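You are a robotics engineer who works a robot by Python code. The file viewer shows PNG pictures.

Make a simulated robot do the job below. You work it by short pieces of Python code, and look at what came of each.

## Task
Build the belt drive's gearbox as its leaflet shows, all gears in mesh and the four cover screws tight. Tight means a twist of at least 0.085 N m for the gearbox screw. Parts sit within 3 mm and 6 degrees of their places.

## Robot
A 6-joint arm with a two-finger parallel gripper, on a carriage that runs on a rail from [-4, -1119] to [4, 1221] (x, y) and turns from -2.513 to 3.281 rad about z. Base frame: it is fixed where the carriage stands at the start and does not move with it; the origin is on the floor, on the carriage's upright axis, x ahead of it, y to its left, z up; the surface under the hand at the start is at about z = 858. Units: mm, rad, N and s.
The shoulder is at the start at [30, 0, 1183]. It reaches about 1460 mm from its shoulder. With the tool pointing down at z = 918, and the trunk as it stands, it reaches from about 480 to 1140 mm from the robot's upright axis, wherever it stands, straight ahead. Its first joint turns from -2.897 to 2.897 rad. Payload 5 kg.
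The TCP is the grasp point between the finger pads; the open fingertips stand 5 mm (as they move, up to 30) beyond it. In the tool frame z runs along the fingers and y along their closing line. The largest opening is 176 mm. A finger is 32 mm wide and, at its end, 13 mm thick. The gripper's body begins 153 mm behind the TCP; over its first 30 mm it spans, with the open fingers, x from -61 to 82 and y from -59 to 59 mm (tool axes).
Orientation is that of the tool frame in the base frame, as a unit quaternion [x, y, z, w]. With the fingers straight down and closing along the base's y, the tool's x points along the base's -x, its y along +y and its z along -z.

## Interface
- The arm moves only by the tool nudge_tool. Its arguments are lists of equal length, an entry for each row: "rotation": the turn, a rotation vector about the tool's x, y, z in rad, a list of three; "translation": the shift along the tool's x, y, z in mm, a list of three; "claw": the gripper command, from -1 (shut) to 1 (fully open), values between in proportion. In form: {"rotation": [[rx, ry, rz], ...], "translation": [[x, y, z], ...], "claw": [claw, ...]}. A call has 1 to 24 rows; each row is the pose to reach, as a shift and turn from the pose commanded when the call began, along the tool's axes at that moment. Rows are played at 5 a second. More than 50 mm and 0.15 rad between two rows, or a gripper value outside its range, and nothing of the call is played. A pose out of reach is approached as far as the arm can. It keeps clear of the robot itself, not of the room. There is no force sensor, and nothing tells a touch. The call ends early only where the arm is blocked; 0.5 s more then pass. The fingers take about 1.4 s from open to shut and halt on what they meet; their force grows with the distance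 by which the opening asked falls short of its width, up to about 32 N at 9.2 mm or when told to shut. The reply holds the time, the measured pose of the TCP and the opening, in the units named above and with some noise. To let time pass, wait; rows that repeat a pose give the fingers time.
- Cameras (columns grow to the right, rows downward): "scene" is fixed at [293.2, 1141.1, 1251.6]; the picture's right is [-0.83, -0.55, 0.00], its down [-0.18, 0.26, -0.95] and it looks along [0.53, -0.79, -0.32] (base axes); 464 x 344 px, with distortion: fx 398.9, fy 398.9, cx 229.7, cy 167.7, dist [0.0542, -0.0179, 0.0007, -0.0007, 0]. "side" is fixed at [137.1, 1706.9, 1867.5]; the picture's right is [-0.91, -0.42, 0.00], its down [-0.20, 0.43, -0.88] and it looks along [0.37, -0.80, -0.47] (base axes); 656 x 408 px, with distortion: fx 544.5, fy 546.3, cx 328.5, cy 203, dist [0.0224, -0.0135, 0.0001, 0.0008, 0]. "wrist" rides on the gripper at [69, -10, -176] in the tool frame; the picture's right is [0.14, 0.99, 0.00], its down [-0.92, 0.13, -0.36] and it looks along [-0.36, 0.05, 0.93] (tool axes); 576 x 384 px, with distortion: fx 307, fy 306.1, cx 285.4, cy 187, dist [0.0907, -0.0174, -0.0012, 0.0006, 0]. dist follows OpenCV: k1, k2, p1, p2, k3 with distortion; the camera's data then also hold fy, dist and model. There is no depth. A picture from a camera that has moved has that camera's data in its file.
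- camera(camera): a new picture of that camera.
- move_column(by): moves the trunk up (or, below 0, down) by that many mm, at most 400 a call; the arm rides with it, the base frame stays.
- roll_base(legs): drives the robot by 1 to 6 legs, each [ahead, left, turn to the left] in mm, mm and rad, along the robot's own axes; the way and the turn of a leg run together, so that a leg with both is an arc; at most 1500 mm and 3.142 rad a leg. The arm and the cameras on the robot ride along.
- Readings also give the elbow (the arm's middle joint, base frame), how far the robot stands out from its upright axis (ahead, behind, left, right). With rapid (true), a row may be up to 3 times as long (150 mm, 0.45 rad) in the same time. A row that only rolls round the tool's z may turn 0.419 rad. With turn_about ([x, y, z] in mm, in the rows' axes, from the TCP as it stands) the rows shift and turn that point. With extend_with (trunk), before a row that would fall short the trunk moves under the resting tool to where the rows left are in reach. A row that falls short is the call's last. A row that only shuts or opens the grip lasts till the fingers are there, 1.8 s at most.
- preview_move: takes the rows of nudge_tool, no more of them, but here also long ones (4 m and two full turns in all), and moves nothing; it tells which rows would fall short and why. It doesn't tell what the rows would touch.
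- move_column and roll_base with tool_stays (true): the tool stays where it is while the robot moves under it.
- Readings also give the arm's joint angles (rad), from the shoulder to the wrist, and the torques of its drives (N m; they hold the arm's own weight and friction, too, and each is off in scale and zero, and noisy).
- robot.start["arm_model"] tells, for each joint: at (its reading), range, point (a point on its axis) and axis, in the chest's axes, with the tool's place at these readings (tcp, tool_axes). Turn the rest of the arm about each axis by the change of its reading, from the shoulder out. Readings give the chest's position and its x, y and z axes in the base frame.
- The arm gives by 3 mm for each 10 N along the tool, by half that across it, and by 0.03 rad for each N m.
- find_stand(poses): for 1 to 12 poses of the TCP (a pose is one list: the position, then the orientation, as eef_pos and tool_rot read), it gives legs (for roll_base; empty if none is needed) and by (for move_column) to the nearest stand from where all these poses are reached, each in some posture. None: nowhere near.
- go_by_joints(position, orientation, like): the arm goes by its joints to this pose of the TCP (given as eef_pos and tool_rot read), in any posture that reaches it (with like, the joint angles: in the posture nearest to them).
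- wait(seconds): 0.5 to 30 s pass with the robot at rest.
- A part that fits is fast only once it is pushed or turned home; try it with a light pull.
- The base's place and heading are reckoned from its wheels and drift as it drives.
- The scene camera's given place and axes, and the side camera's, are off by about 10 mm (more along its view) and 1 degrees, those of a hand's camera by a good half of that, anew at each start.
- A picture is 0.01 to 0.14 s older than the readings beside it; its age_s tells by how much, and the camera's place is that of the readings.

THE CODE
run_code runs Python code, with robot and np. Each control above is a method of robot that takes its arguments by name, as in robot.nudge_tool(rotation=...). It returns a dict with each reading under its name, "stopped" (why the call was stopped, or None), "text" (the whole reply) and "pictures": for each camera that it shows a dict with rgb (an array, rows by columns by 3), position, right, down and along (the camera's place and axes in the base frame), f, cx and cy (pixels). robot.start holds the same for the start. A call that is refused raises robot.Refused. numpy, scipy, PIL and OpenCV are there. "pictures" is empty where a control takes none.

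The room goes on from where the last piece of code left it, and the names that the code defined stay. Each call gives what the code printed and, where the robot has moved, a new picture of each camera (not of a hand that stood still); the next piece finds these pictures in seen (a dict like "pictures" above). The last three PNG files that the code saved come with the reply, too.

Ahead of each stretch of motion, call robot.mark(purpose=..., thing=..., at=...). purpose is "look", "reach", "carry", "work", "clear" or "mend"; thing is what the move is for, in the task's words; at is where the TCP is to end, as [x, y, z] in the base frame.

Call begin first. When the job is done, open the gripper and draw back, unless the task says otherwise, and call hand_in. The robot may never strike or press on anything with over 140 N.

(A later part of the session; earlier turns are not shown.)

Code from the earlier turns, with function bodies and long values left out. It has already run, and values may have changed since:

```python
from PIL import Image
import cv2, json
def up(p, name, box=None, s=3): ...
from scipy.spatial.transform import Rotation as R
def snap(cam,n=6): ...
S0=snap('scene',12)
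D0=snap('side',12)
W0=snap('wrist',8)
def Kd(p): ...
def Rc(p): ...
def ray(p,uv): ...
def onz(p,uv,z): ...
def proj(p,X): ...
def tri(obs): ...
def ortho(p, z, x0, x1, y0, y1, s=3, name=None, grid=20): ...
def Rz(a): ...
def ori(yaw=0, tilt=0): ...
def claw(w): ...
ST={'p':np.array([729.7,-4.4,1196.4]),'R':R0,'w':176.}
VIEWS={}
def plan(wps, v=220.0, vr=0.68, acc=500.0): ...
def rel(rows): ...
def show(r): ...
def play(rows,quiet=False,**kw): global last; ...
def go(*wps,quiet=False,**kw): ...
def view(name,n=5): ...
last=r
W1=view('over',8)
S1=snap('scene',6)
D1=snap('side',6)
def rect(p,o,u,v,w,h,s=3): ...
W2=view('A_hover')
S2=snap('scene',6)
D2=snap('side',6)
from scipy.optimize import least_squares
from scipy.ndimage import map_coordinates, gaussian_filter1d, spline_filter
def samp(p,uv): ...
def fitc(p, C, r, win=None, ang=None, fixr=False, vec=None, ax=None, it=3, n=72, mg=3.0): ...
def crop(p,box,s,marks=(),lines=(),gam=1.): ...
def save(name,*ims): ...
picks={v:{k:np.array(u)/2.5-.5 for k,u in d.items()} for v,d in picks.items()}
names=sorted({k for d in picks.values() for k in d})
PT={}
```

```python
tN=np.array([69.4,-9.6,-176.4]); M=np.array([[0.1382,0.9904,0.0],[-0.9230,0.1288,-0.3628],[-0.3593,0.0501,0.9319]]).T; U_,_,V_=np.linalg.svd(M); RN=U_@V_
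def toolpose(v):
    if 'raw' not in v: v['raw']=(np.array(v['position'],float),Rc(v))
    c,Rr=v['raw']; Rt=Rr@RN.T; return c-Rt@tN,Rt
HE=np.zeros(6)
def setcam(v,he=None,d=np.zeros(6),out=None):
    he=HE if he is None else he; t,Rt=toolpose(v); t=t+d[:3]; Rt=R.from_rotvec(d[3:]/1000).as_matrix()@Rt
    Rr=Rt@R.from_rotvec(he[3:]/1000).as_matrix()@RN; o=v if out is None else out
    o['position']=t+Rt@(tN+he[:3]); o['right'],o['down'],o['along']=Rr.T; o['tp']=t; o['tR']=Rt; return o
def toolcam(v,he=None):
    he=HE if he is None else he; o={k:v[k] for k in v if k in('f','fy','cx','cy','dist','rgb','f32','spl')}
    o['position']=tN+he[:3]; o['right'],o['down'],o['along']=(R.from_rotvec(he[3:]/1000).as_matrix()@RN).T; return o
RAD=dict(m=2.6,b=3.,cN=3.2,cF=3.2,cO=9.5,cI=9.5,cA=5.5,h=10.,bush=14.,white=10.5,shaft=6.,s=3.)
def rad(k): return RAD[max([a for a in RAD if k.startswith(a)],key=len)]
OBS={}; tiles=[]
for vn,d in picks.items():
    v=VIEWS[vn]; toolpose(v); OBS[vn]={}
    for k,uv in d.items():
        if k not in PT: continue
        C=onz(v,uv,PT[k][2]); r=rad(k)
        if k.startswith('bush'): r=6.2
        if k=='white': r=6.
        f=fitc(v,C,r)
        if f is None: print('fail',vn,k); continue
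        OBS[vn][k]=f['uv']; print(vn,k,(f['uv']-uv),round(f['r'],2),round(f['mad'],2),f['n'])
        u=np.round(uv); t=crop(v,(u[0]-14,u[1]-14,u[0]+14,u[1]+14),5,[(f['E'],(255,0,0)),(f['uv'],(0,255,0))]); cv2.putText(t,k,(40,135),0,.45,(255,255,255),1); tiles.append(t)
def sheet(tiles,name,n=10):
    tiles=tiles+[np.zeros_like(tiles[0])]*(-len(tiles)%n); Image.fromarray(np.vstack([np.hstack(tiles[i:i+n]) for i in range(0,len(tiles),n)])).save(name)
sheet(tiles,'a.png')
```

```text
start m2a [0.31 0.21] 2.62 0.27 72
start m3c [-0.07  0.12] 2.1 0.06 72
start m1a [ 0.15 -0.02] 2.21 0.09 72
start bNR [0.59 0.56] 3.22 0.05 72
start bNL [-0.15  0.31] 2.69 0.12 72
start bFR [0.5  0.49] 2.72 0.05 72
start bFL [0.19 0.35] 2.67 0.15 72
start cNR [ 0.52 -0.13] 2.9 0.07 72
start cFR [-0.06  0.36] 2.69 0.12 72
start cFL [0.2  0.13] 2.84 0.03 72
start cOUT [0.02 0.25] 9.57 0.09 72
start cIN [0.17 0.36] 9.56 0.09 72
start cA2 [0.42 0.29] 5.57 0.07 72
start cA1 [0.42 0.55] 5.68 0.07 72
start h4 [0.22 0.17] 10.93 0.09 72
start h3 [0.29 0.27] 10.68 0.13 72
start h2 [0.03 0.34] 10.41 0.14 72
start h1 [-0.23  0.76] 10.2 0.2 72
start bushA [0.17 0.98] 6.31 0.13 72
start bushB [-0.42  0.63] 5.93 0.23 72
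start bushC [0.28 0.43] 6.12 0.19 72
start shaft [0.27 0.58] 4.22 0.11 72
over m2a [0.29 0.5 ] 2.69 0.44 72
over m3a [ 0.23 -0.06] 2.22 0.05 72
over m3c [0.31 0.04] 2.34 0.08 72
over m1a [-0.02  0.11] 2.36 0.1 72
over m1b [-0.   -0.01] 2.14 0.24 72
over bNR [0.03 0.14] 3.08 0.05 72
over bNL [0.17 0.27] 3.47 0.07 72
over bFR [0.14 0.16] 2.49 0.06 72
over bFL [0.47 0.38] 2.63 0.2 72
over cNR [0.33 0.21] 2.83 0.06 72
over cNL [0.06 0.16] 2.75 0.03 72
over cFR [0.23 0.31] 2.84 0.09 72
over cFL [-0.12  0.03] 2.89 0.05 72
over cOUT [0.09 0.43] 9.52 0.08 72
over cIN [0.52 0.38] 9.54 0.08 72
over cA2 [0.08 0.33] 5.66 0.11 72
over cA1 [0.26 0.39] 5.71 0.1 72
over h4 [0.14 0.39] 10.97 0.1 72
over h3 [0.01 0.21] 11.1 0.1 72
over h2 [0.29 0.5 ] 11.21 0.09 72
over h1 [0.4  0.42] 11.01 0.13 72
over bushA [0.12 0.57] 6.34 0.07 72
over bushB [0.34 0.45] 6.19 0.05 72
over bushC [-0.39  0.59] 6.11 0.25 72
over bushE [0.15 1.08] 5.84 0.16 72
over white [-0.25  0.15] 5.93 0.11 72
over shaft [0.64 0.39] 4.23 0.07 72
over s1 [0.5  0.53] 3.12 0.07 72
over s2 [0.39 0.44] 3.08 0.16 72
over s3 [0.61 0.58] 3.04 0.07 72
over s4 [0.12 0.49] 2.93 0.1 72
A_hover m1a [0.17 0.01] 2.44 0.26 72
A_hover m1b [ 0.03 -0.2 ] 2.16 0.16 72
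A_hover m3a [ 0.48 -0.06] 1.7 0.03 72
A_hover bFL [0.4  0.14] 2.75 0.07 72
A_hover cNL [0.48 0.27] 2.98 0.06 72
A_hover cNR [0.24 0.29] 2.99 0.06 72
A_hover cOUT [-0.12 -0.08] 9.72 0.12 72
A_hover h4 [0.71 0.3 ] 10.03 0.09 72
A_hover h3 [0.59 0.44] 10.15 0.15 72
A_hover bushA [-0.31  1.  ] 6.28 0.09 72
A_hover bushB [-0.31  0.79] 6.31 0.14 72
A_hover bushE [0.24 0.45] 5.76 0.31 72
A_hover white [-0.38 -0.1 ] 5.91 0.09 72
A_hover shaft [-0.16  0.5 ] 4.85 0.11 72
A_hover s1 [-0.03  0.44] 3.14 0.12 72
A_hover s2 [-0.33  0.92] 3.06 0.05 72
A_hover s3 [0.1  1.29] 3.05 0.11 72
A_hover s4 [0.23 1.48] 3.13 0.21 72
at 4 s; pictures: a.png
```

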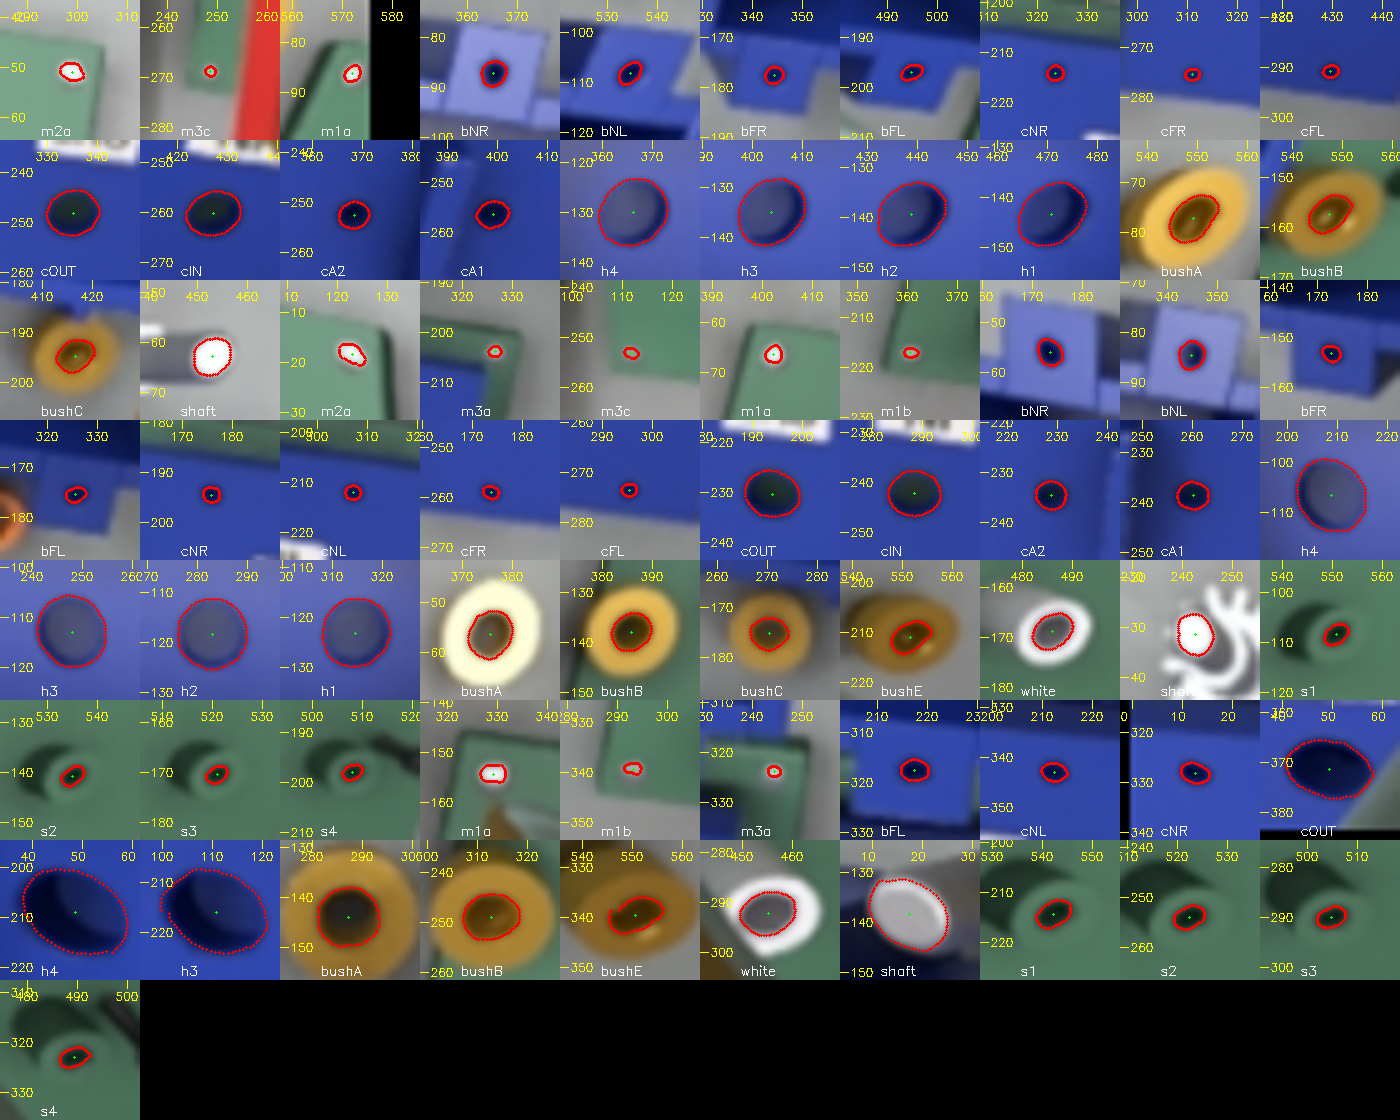

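```python
from scipy.sparse import lil_matrix
FING=[('o',176,1,-1,(147.3,145.8)),('o',176,-1,-1,(148.3,194.7)),('o',176,1,1,(437.3,183.7)),('o',176,-1,1,(421.7,229.5)),
      ('h',47.7,1,-1,(259,151.3)),('h',47.7,1,1,(328.6,160.8)),('h',47.7,-1,1,(320.5,201.3))]
GROUPS=[['bNR','bNL','bFR','bFL'],['cNR','cNL','cFR','cFL','cOUT','cIN','cA1','cA2'],['h1','h2','h3','h4'],['s1','s2','s3','s4'],['m1a','m1b','m2a','m3a','m3c'],['bushA','bushC','bushE']]
SIG={}; DV={}; FP=np.array([15.,5.,28.])
def sig(k): return SIG.get(k,.45 if k[0]=='m' or k.startswith('bush') or k=='shaft' else .18)
def BA(verbose=True,usef=True):
    global HE,FP
    vs=list(OBS); ks=sorted({k for v in vs for k in OBS[v] if k in PT}); nv=len(vs); ix={k:i for i,k in enumerate(ks)}
    x0=np.r_[HE,FP,np.concatenate([DV.get(v,np.zeros(6)) for v in vs]),np.concatenate([PT[k] for k in ks])]; P0=np.array([PT[k] for k in ks])
    base={v:{a:VIEWS[v][a] for a in('f','fy','cx','cy','dist')} for v in vs}
    def f(x,det=False):
        he=x[:6]; fp=x[6:9]; dv=x[9:9+6*nv].reshape(nv,6); X=x[9+6*nv:].reshape(-1,3); out=[he/np.array([4,4,4,8,8,8.])]; D={}
        for i,v in enumerate(vs):
            c=setcam(VIEWS[v],he,dv[i],base[v]); kk=[k for k in OBS[v] if k in ix]
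            e=proj(c,X[[ix[k] for k in kk]])-np.array([OBS[v][k] for k in kk]); D[v]=dict(zip(kk,e))
            z=(e/np.array([sig(k) for k in kk])[:,None]).ravel(); out.append(np.sign(z)*np.sqrt(4*np.log1p(z*z/4)))
            out.append(dv[i]/(np.array([2,3,.5,1.2,1.2,5]) if v=='start' else np.array([.4,.4,.4,1.2,1.2,1.2])))
        for g in GROUPS:
            z=X[[ix[k] for k in g if k in ix],2]
            if len(z)>1: out.append((z-z.mean())/.15)
        out.append(((X-P0)/50).ravel())
        tc=toolcam(base[vs[0]],he); e=np.array([proj(tc,[sx*fp[0],sy*w/2,fp[1] if t=='o' else fp[2]])[0]-uv for t,w,sx,sy,uv in FING]); D['fing']=e
        out.append(e.ravel()/(.6 if usef else 60)); out.append([(fp[1]-5)/.7])
        return D if det else np.concatenate(out)
    s=least_squares(f,x0,method='lm',x_scale=1.,diff_step=None); x=s.x; HE=x[:6]; FP=x[6:9]
    cov=np.linalg.inv(s.jac.T@s.jac); sd=np.sqrt(np.diag(cov))
    for i,v in enumerate(vs): DV[v]=x[9+6*i:15+6*i]; setcam(VIEWS[v],HE,DV[v])
    for k in ks: PT[k]=x[9+6*nv:].reshape(-1,3)[ix[k]]
    D=f(x,True); print('HE',HE,'sd',sd[:6],'FP',FP,sd[6:9],'cost',round(2*s.cost,1),len(s.fun)-len(x))
    if verbose:
        print('fing',D['fing'].ravel())
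        for v in vs: e=np.array(list(D[v].values())); print(v,DV[v],'rms',np.sqrt((e**2).mean()).round(2),{k:a.round(1).tolist() for k,a in D[v].items() if np.linalg.norm(a)>.5}, 'tool-cmd',VIEWS[v]['tp']-VIEWS[v]['cmd']['p'])
        for k in ks: print(k,PT[k],sd[9+6*nv:].reshape(-1,3)[ix[k]])
BA()
```

```text
HE [ 0.48 -3.93  1.31  0.34  3.57  0.75] sd [0.42 0.37 0.79 1.29 2.02 1.91] FP [15.73  4.95 28.38] [0.16 0.69 1.12] cost 14.8 182
fing [-0.19  0.01  0.09  0.01 -0.12  0.54  0.12 -0.55  0.32 -0.2  -0.07 -0.42 -0.19  0.58]
start [-0.09 -1.13  0.09  0.16  0.47  0.17] rms 0.08 {} tool-cmd [-0.04 -0.84  0.42]
over [ 0.05 -0.08 -0.17 -0.81 -0.26 -0.47] rms 0.06 {} tool-cmd [-0.38 -0.11  1.3 ]
A_hover [-0.04  0.11  0.12  0.75 -0.18  0.53] rms 0.05 {} tool-cmd [-1.93  0.51 -0.33]
bFL [802.99 323.36 925.4 ] [0.71 0.5  1.21]
bFR [802.32  92.59 925.44] [0.85 0.68 1.23]
bNL [670.65 323.33 925.42] [0.55 0.47 1.23]
bNR [670.19  93.1  925.42] [0.74 0.62 1.23]
bushA [627.64 370.82 864.5 ] [0.64 0.6  1.52]
bushB [742.9  416.63 872.04] [0.82 0.78 1.61]
bushC [836.26 239.13 864.51] [1.08 0.82 1.53]
bushE [831.4  729.52 864.51] [1.33 1.86 1.53]
cA1 [957.44 236.52 876.93] [1.09 0.78 1.44]
cA2 [957.43 178.78 876.93] [1.12 0.79 1.44]
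cFL [1023.79  312.82  876.94] [1.27 0.93 1.44]
cFR [1023.44   81.96  876.93] [1.34 0.97 1.44]
cIN [957.53 289.08 876.92] [1.09 0.8  1.44]
cNL [891.31 313.04 876.94] [0.93 0.65 1.43]
cNR [890.85  82.45 876.92] [1.03 0.8  1.43]
cOUT [957.17 116.12 876.94] [1.15 0.83 1.44]
h1 [736.91 299.6  861.28] [0.69 0.53 1.32]
h2 [736.8  247.02 861.28] [0.72 0.52 1.32]
h3 [736.66 189.37 861.29] [0.74 0.52 1.31]
h4 [736.52 126.67 861.28] [0.8  0.61 1.31]
m1a [635.33 417.62 853.04] [0.67 0.72 1.52]
m1b [897.85 417.14 853.06] [1.34 0.95 1.52]
m2a [634.34  -1.14 853.06] [1.05 0.94 1.52]
m3a [880.48 349.05 853.05] [1.27 0.82 1.52]
m3c [1042.4   -40.37  853.06] [1.84 1.33 1.52]
s1 [667.46 648.95 866.67] [0.82 1.34 1.58]
s2 [717.45 648.88 866.66] [0.89 1.35 1.57]
s3 [767.54 648.74 866.66] [1.   1.38 1.57]
s4 [817.74 648.7  866.66] [1.13 1.42 1.57]
shaft [629.92 183.59 955.4 ] [0.6  0.55 1.19]
white [769.12 583.51 881.68] [0.94 1.16 1.57]
at 4 s; pictures: none, as the robot has not moved
```

```python
import inspect
DIST=[('h1','h2',52.5),('h2','h3',57.5),('h3','h4',62.5),('h1','h4',172.5),('cIN','cOUT',172.5),('s1','s4',150.)]
def BA(verbose=True,usef=True,pts=True):
    global HE,FP
    vs=list(OBS); ks=sorted({k for v in vs for k in OBS[v] if k in PT}); nv=len(vs); ix={k:i for i,k in enumerate(ks)}
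    x0=np.r_[HE,FP,np.concatenate([DV.get(v,np.zeros(6)) for v in vs]),np.concatenate([PT[k] for k in ks])]; P0=np.array([PT[k] for k in ks])
    base={v:{a:VIEWS[v][a] for a in('f','fy','cx','cy','dist')} for v in vs}
    def f(x,det=False):
        he=x[:6]; fp=x[6:9]; dv=x[9:9+6*nv].reshape(nv,6); X=x[9+6*nv:].reshape(-1,3); out=[he/np.array([4,4,4,8,8,8.])]; D={}
        for i,v in enumerate(vs):
            c=setcam(VIEWS[v],he,dv[i],base[v]); kk=[k for k in OBS[v] if k in ix]
            if kk:
                e=proj(c,X[[ix[k] for k in kk]])-np.array([OBS[v][k] for k in kk]); D[v]=dict(zip(kk,e))
                z=(e/np.array([sig(k) for k in kk])[:,None]).ravel(); out.append(np.sign(z)*np.sqrt(4*np.log1p(z*z/4)))
            out.append(dv[i]/(np.array([2,3,.5,1.2,1.2,5]) if v=='start' else np.array([.4,.4,.4,1.2,1.2,1.2])))
        for g in GROUPS:
            z=X[[ix[k] for k in g if k in ix],2]
            if len(z)>1: out.append((z-z.mean())/.15)
        out.append([(np.linalg.norm(X[ix[a]]-X[ix[b]])-d)/.2 for a,b,d in DIST])
        out.append(((X-P0)/50).ravel())
        tc=toolcam(base[vs[0]],he); e=np.array([proj(tc,[sx*fp[0],sy*w/2,fp[1] if t=='o' else fp[2]])[0]-uv for t,w,sx,sy,uv in FING]); D['fing']=e
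        out.append(e.ravel()/(.6 if usef else 60)); out.append([(fp[1]-5)/.7])
        return D if det else np.concatenate(out)
    s=least_squares(f,x0,method='lm',x_scale=1.,diff_step=None); x=s.x; HE=x[:6]; FP=x[6:9]
    cov=np.linalg.inv(s.jac.T@s.jac); sd=np.sqrt(np.diag(cov))
    for i,v in enumerate(vs): DV[v]=x[9+6*i:15+6*i]
    for v in VIEWS: setcam(VIEWS[v],HE,DV.get(v,np.zeros(6)))
    for k in ks: PT[k]=x[9+6*nv:].reshape(-1,3)[ix[k]]
    D=f(x,True); print('HE',HE,'sd',sd[:6],'FP',FP,sd[6:9],'cost',round(2*s.cost,1),len(s.fun)-len(x))
    if verbose:
        print('fing',D['fing'].ravel())
        for v in vs:
            if v in D: e=np.array(list(D[v].values())); print(v,DV[v],'rms',np.sqrt((e**2).mean()).round(2),{k:a.round(1).tolist() for k,a in D[v].items() if np.linalg.norm(a)>.5}, 'tool-cmd',VIEWS[v]['tp']-VIEWS[v]['cmd']['p'])
    if pts:
        for k in ks: print(k,PT[k],sd[9+6*nv:].reshape(-1,3)[ix[k]])
GROUPS[4]=['m1a']
BA()
# fixed cameras
def pnp(p,obs):
    if 'raw' not in p: p['raw']=(np.array(p['position'],float),Rc(p))
    def st(x):
        p['position']=p['raw'][0]+x[:3]; p['right'],p['down'],p['along']=(R.from_rotvec(x[3:]/1000).as_matrix()@p['raw'][1]).T
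    def f(x):
        st(x); return np.r_[(proj(p,[PT[k] for k in obs])-np.array(list(obs.values()))).ravel()/.3,x[:3]/12,x[3:]/20]
    s=least_squares(f,np.zeros(6),loss='soft_l1'); st(s.x); print(s.x,(f(s.x)[:-6]*.3).round(1))
so={k:np.array(u)/6+[90,160]-.5 for k,u in dict(bushA=(1235,339),bushB=(912,285),bushE=(114,582),white=(581,407),s1=(702,629),s2=(573,576),s3=(453,528),cIN=(678,80),cFL=(539,68),cNL=(761,123),cA1=(745,52),bFL=(914,62),bNL=(1198,127)).items()}
do={k:np.array(u)/8+[225,230]-.5 for k,u in dict(bushA=(1110,337),bushB=(801,314),bushE=(192,747),white=(543,516),s1=(714,731),s2=(586,692),s3=(462,654),cIN=(479,37),cFL=(320,33),cNL=(587,97),bFL=(764,50),bNL=(1060,123),h3=(1030,63)).items()}
so['shaft']=np.array([240+533/6-.5,60+590/6-.5]); do['shaft']=np.array([120+1056/4-.5,150+280/4-.5]); do['cOUT']=np.array([120+747/4-.5,150+250/4-.5])
pnp(S0,so); pnp(D0,do)
def fixed(cam,n=6):
    q=snap(cam,n); del q['r']; src=S0 if cam=='scene' else D0
    for k in('position','right','down','along'): q[k]=src[k]
    return q
for q,src in((S1,S0),(S2,S0),(D1,D0),(D2,D0)):
    for k in('position','right','down','along'): q[k]=src[k]
def circ(C,r,n=48,ax=None):
    e1,e2=(np.array([1.,0,0]),np.array([0,1.,0])) if ax is None else ax
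    t=np.linspace(0,2*np.pi,n+1); return np.array(C)+r*(np.cos(t)[:,None]*e1+np.sin(t)[:,None]*e2)
Z=np.array([0,0,1.])
def around(p,X,hw,s,lines=(),marks=(),gam=1.):
    u=np.round(proj(p,X)[0]); hw=np.broadcast_to(hw,2); return crop(p,(u[0]-hw[0],u[1]-hw[1],u[0]+hw[0],u[1]+hw[1]),s,[(proj(p,m),(0,255,0)) for m in marks],[(proj(p,l),(255,0,0)) for l in lines],gam)
tl=[]
for k in('bushA','bushB','bushE'):
    C=PT[k]; L=[circ(C,14),circ(C-6*Z,14),circ(C-16*Z,9)]
    tl+=[around(S0,C-7*Z,14,16,gam=.7)]
for k in('bushA','bushB','bushE'):
    C=PT[k]; L=[circ(C,14),circ(C-6*Z,14),circ(C-16*Z,9)]
    tl+=[around(S0,C-7*Z,14,16,L,gam=.7)]
sheet(tl,'a.png',3)
for v in (W1,W2):
  for k in('bushA','bushB'):
    f=fitc(v,PT[k],14); print(k,f['C'],f['r'],f['mad'])
```

```text
HE [ 0.57 -3.83  1.36  0.78  3.08  0.86] sd [0.43 0.37 0.79 1.28 2.06 1.91] FP [15.73  4.96 28.38] [0.16 0.69 1.12] cost 14.1 183
fing [-0.19  0.01  0.1  -0.   -0.11  0.55  0.12 -0.54  0.3  -0.2  -0.07 -0.43 -0.19  0.58]
start [-0.23 -0.52  0.03  0.18  0.46  0.35] rms 0.06 {} tool-cmd [-0.17 -0.23  0.36]
over [-0.05  0.02 -0.26 -0.78 -0.06 -0.41] rms 0.06 {} tool-cmd [-0.48 -0.02  1.21]
A_hover [ 0.06 -0.01  0.24  0.67 -0.38  0.47] rms 0.04 {} tool-cmd [-1.82  0.39 -0.21]
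bFL [802.7  323.24 926.08] [0.57 0.49 0.98]
bFR [802.05  92.87 926.13] [0.75 0.59 0.99]
bNL [670.61 323.16 926.11] [0.52 0.46 0.99]
bNR [670.14  93.38 926.11] [0.73 0.52 0.99]
bushA [627.7  370.61 865.15] [0.63 0.57 1.27]
bushB [742.76 416.33 872.72] [0.76 0.72 1.39]
bushC [835.99 239.16 865.16] [0.96 0.81 1.28]
bushE [831.11 728.6  865.16] [1.24 1.51 1.28]
cA1 [956.8  236.49 877.93] [0.77 0.78 1.14]
cA2 [956.82 178.88 877.93] [0.81 0.78 1.14]
cFL [1023.01  312.63  877.94] [0.85 0.92 1.15]
cFR [1022.73   82.25  877.92] [0.99 0.91 1.15]
cIN [956.87 288.89 877.92] [0.73 0.77 1.14]
cNL [890.76 312.91 877.93] [0.66 0.64 1.14]
cNR [890.37  82.74 877.91] [0.82 0.72 1.14]
cOUT [956.57 116.36 877.95] [0.85 0.77 1.14]
h1 [736.75 299.44 862.13] [0.62 0.5  0.98]
h2 [736.65 246.96 862.14] [0.65 0.49 0.98]
h3 [736.51 189.45 862.12] [0.68 0.49 0.98]
h4 [736.36 126.91 862.14] [0.75 0.51 0.97]
m1a [635.41 417.52 853.2 ] [0.67 0.7  1.48]
m1b [897.31 416.76 854.05] [1.73 0.94 2.18]
m2a [634.42  -0.63 854.32] [1.05 0.87 2.13]
m3a [880.16 348.84 853.82] [1.61 0.8  2.1 ]
m3c [1040.04  -39.12  856.44] [2.21 1.37 2.73]
s1 [667.45 648.14 867.35] [0.8  0.85 1.2 ]
s2 [717.34 648.09 867.34] [0.81 0.81 1.2 ]
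s3 [767.35 647.96 867.33] [0.85 0.82 1.2 ]
s4 [817.46 647.94 867.34] [0.84 0.82 1.18]
shaft [629.91 183.72 955.92] [0.59 0.51 1.01]
white [768.93 582.9  882.32] [0.84 0.87 1.33]
[-3.6  -2.8   0.97 -7.22  8.36  9.83] [-0.1 -0.2  0.1  0.3 -0.3  0.4  0.  -0.   0.2 -0.3  0.1 -0.  -0.1 -0.   0.1  0.   0.2 -0.2  0.  -0.1 -0.1 -0.   0.1  0.4 -0.2  0.1  0.   0. ]
[-8.46 -0.39  0.97  4.92 -8.14 -0.52] [ 0.2 -0.1 -0.2  0.  -0.2  0.2  0.  -0.   0.1 -0.2  0.2 -0.   0.2  0.  -0.1 -0.1  0.  -0.3  0.  -0.2 -0.4  0.5 -0.3  0.   0.   0.1  0.1  0.1  0.2
  0.1]
bushA [627.64 370.75 865.15] 14.106089933527322 0.12245096338292072
bushB [742.62 416.44 872.72] 14.264336103136584 0.10707154337234659
bushA [627.75 370.91 865.15] 13.961667883361002 0.09900890929410089
bushB [742.93 416.6  872.72] 14.149404516929833 0.08210538567018855
at 4 s; pictures: a.png
```

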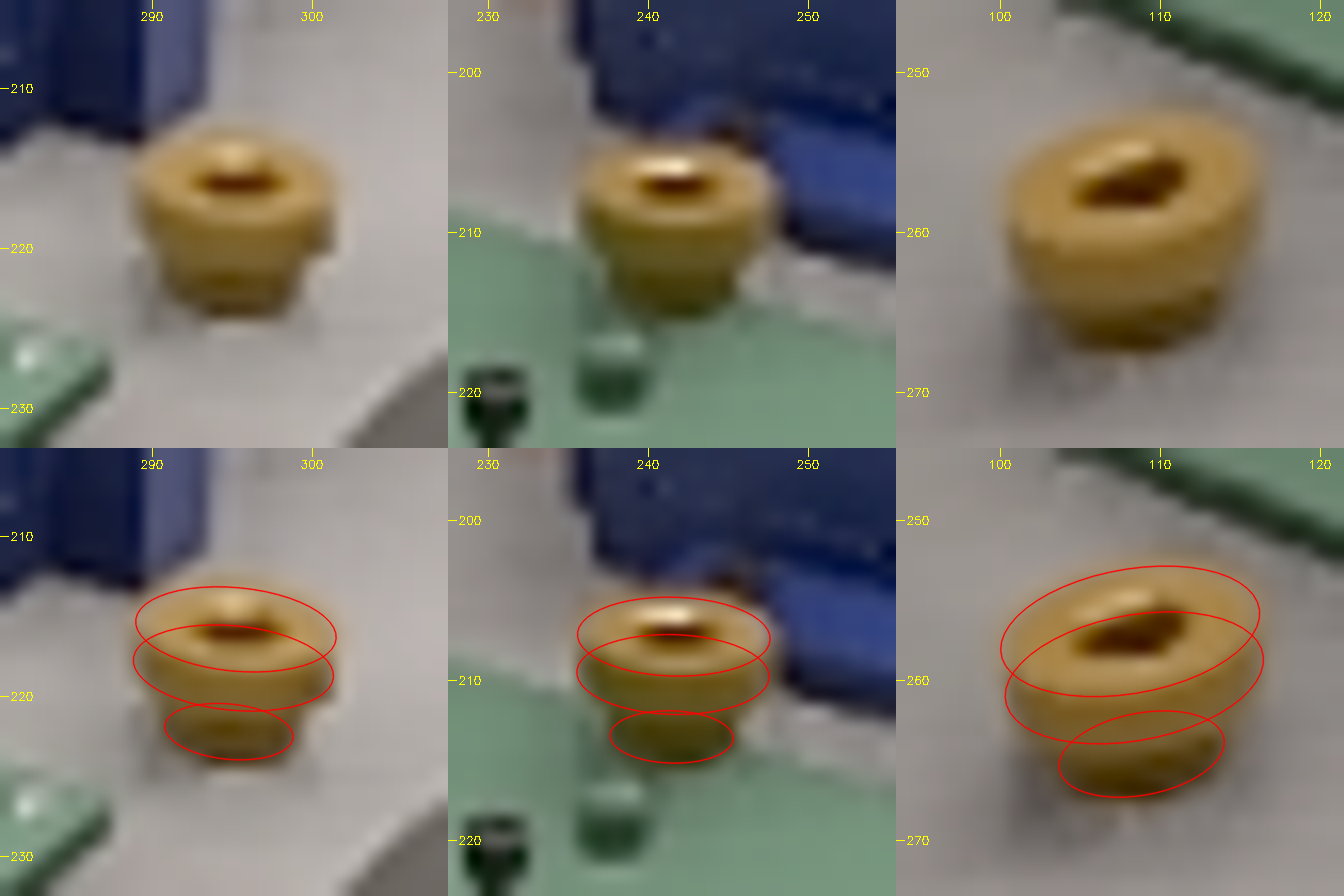

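```python
def tipbox(tp,tR,w,zt,sy):
    L=[[16,sy*w/2,zt],[16,sy*(w/2+13),zt],[-16,sy*(w/2+13),zt],[-16,sy*w/2,zt],[16,sy*w/2,zt],[16,sy*w/2,zt-35]]
    return np.array(L)@tR.T+tp
tp,tR=W2['tp'],W2['tR']
a=around(S2,tp-20*Z,(22,22),14,[tipbox(tp,tR,47.7,30,s) for s in(1,-1)],gam=.7); b=around(D2,tp-20*Z,(22,22),14,[tipbox(tp,tR,47.7,30,s) for s in(1,-1)],gam=.7)
tp,tR=W1['tp'],W1['tR']
c=around(S1,tp+5*Z,(32,20),14,[tipbox(tp,tR,176,5,s) for s in(1,-1)],gam=.7)
save('a.png',a,b); save('b.png',c)
am=robot.start['arm_model']
```

```text
at 4 s; pictures: a.png, b.png
```

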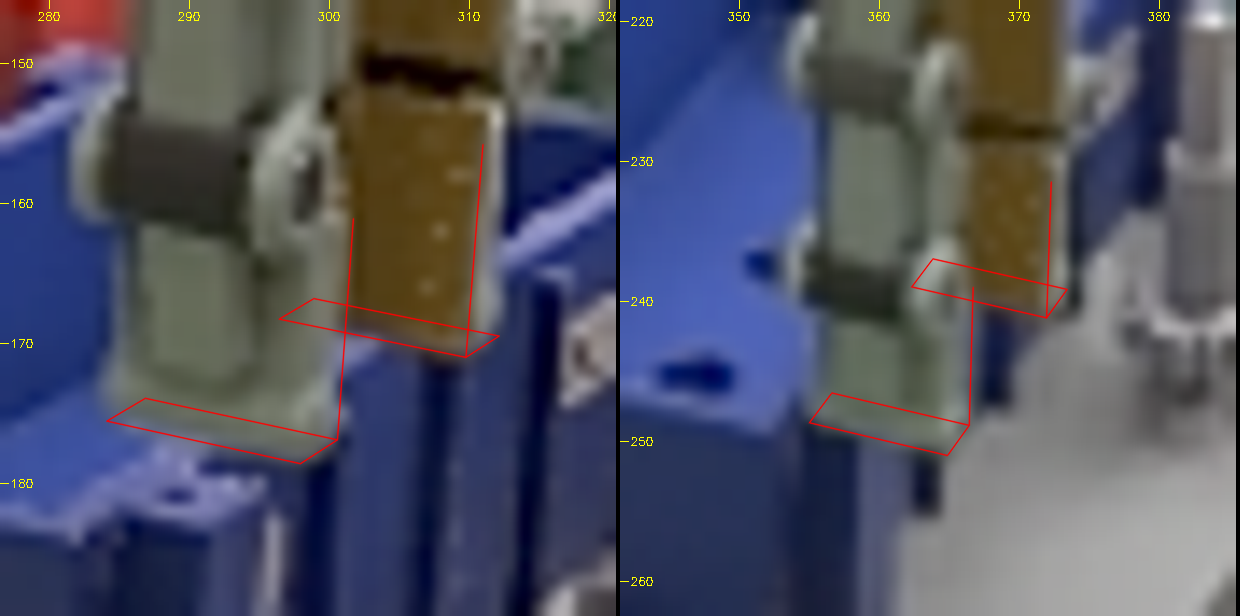

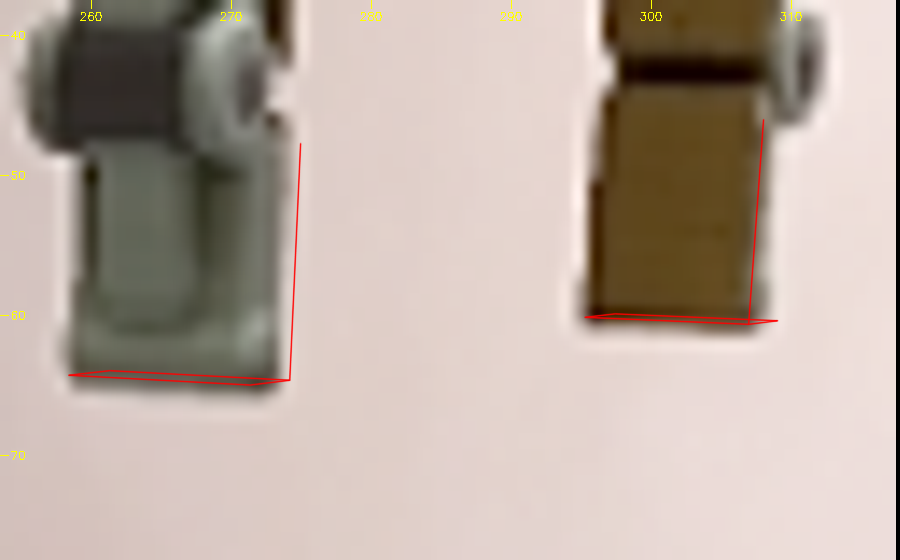

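```python
OFF=np.array([-1.2,0.4,0.])
robot.mark(purpose='reach',thing='first bushing',at=[627.7,370.8,889.5])
go(dict(p=np.array([627.7,370.8,889.6])-OFF,w=40,v=140))
def V(name,n=5):
    v=view(name,n); setcam(v); print(name,'tool-cmd',v['tp']-ST['p'],'mrad',(R.from_matrix(v['tR'])*ST['R'].inv()).as_rotvec()*1000); return v
v=V('A_down'); s=fixed('scene')
f=fitc(v,PT['bushA'],14); g=fitc(v,PT['bushA'],6.2); print(f['C'],f['r'],g['C'],g['r'], 'tool',v['tR'].T@(g['C']-v['tp']))
save('a.png',crop(v,(235,140,345,230),7),around(s,PT['bushA']+5*Z,(24,22),14,[tipbox(v['tp'],v['tR'],40,30,1)],gam=.7))
```

```text
t 5.7 pos [627.7, 369.8, 892.0] err [-1.2 -0.6  2.4] mrad [-2.  4.  0.] w 39.7 tq [1.11, -55.06, 1.69, -6.35, 0.41, 0.27, -0.01] 
A_down tool-cmd [0.45 0.11 0.89] mrad [ 0.13  3.12 -0.27]
[627.82 371.84 865.15] 14.120366111593501 [628.   371.76 865.15] 6.5816110131308125 tool [ 1.28  1.25 25.34]
at 6 s; pictures: scene, wrist, side, a.png
```

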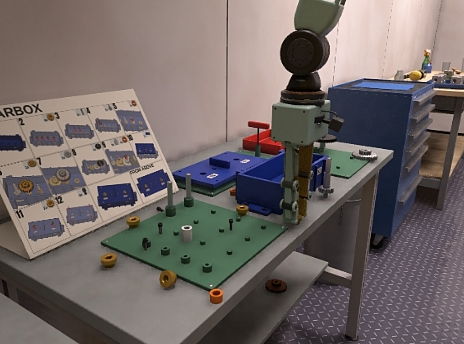

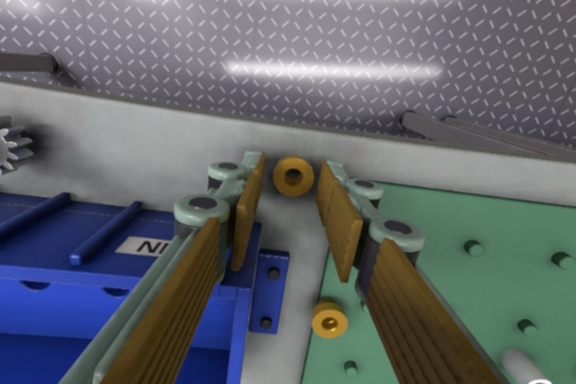

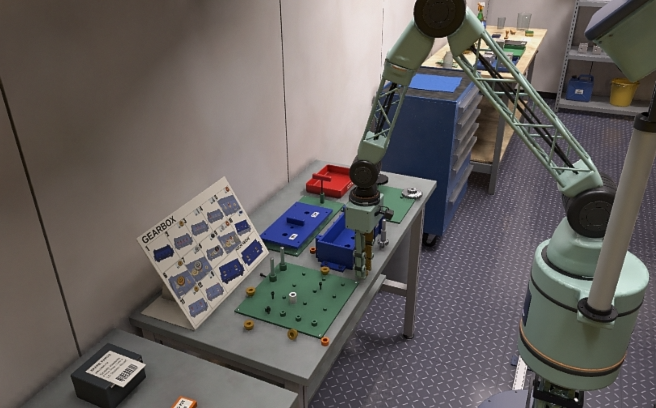

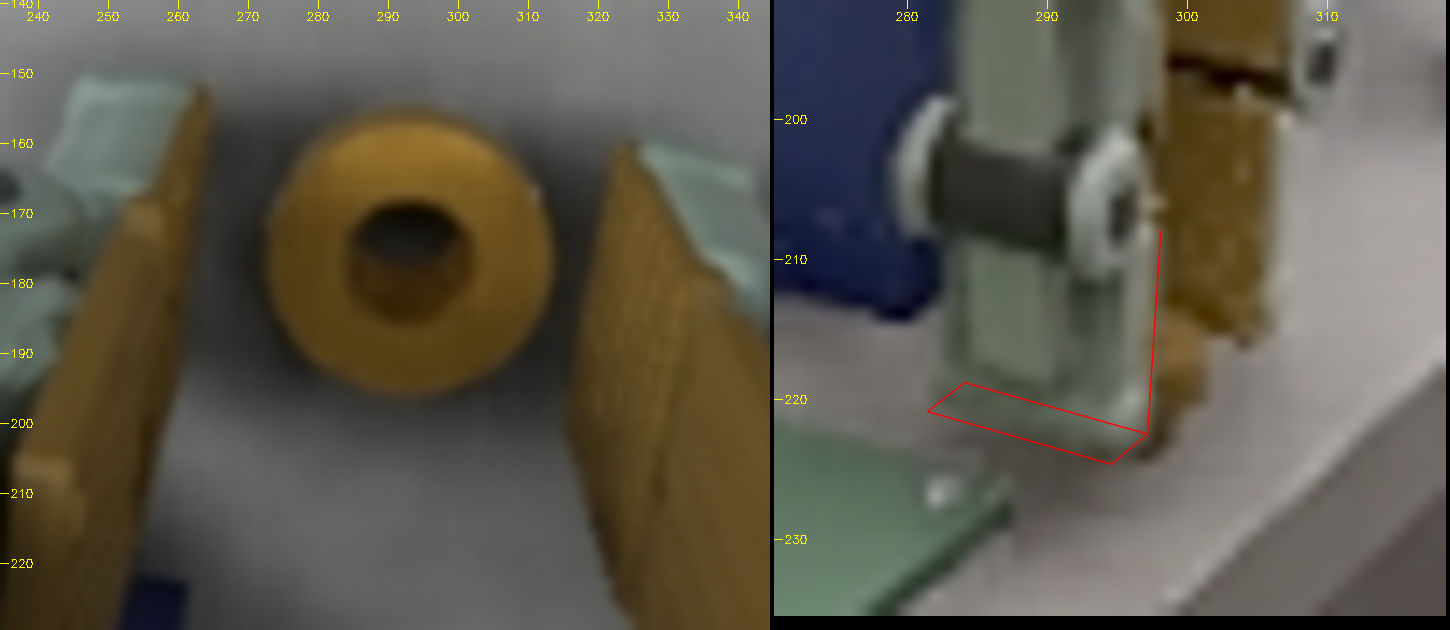

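```python
def grip(w,dp=(0,0,0),n=1):
    rows=[(ST['p']+np.array(dp,float),ST['R'],w)]*n
    return play(rows)
grip(14,(0,0.6,0),2)
v=V('A_held'); tc=toolcam(v)
def held(v,r,z,x=0,y=0,**kw):
    tc=toolcam(v); f=fitc(tc,[x,y,z],r,**kw); print('held r',r,'->',f['C'],round(f['r'],2),'mad',round(f['mad'],2),f['n']); return f
f=held(v,6.4,25); g=held(v,14,25,ang=[(-60,60),(120,240)])
save('a.png',crop(v,(235,140,345,230),9,[(f['E'],(255,0,0)),(g['E'],(255,0,0))]))
```

```text
t 6.6 pos [629.8, 370.4, 890.2] err [ 0.9 -0.6  0.6] mrad [-2.  4.  0.] w 26.8 tq [1.51, -55.81, 2.42, -6.61, 0.43, 0.0, -0.05] 
A_held tool-cmd [ 2.07 -0.12  2.01] mrad [-2.44  2.45  0.12]
held r 6.4 -> [ 1.75 -0.1  25.  ] 6.25 mad 0.13 72
held r 14 -> [ 1.49 -0.03 25.  ] 14.09 mad 0.06 47
at 7 s; pictures: scene, wrist, side, a.png
```

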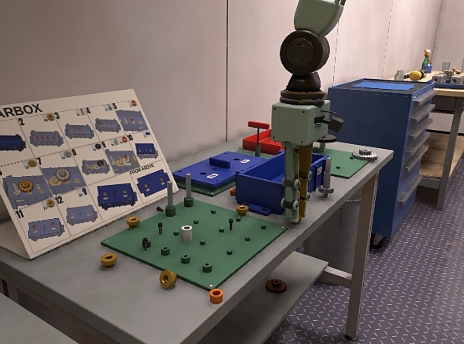

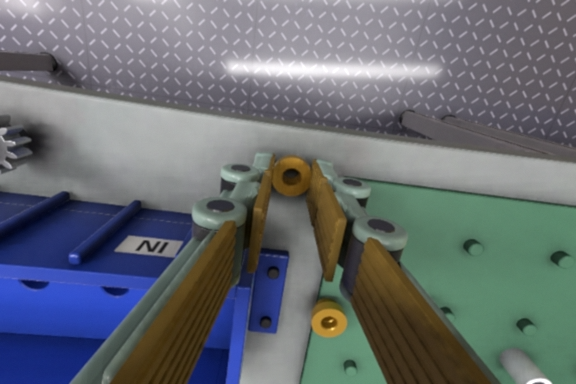

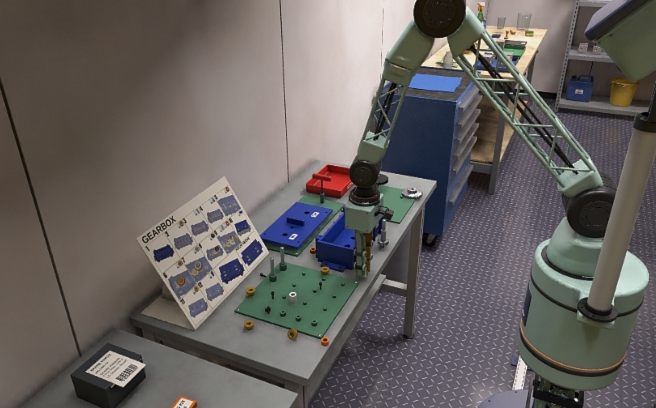

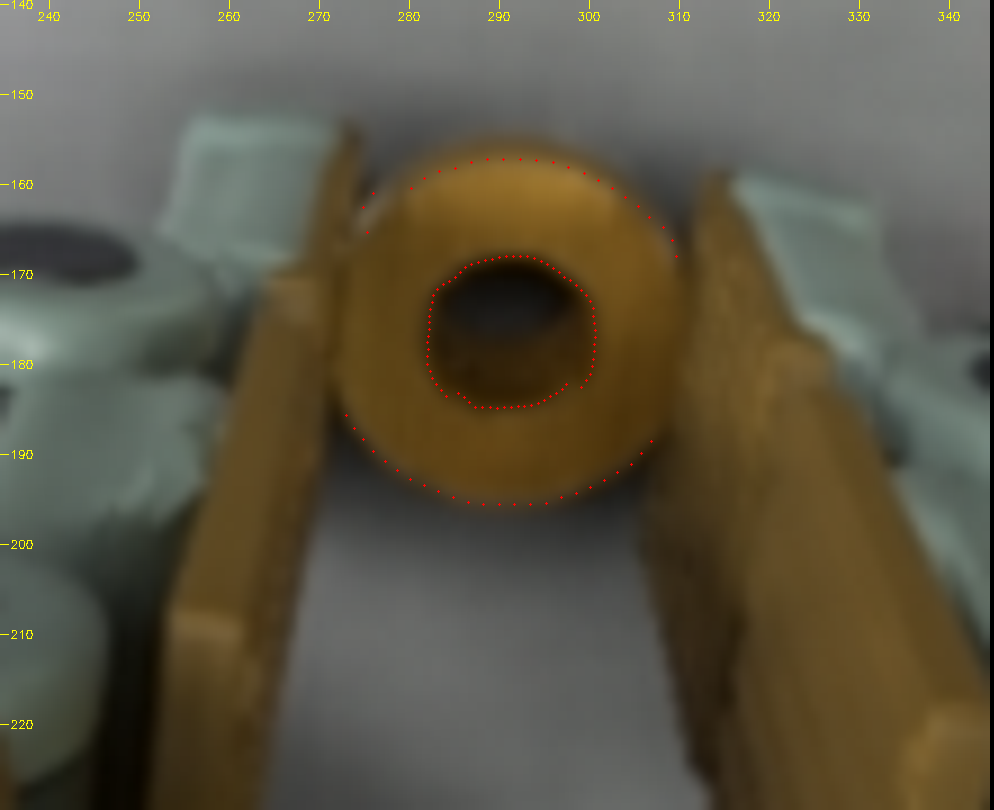

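```python
robot.mark(purpose='carry',thing='first bushing to the OUT hole of the housing',at=[736.4,128.4,887])
p0=ST['p'].copy()
go(dict(p=p0+[0,0,110],r=45),dict(p=[736.4,128.4,1000],R=ori(90),r=25),dict(p=[736.4,128.4,965]))
v=V('h4_high'); up(v,'a.png',None,2.5)
```

```text
t 10.4 pos [736.3, 127.0, 963.8] err [-0.1 -1.4 -1.2] mrad [0. 3. 0.] w 26.8 tq [1.06, -58.49, 2.37, -11.83, 0.38, 0.16, -0.07] 
h4_high tool-cmd [-0.16 -0.2  -0.4 ] mrad [-2.87  0.14 -0.96]
at 10 s; pictures: scene, wrist, side, a.png
```

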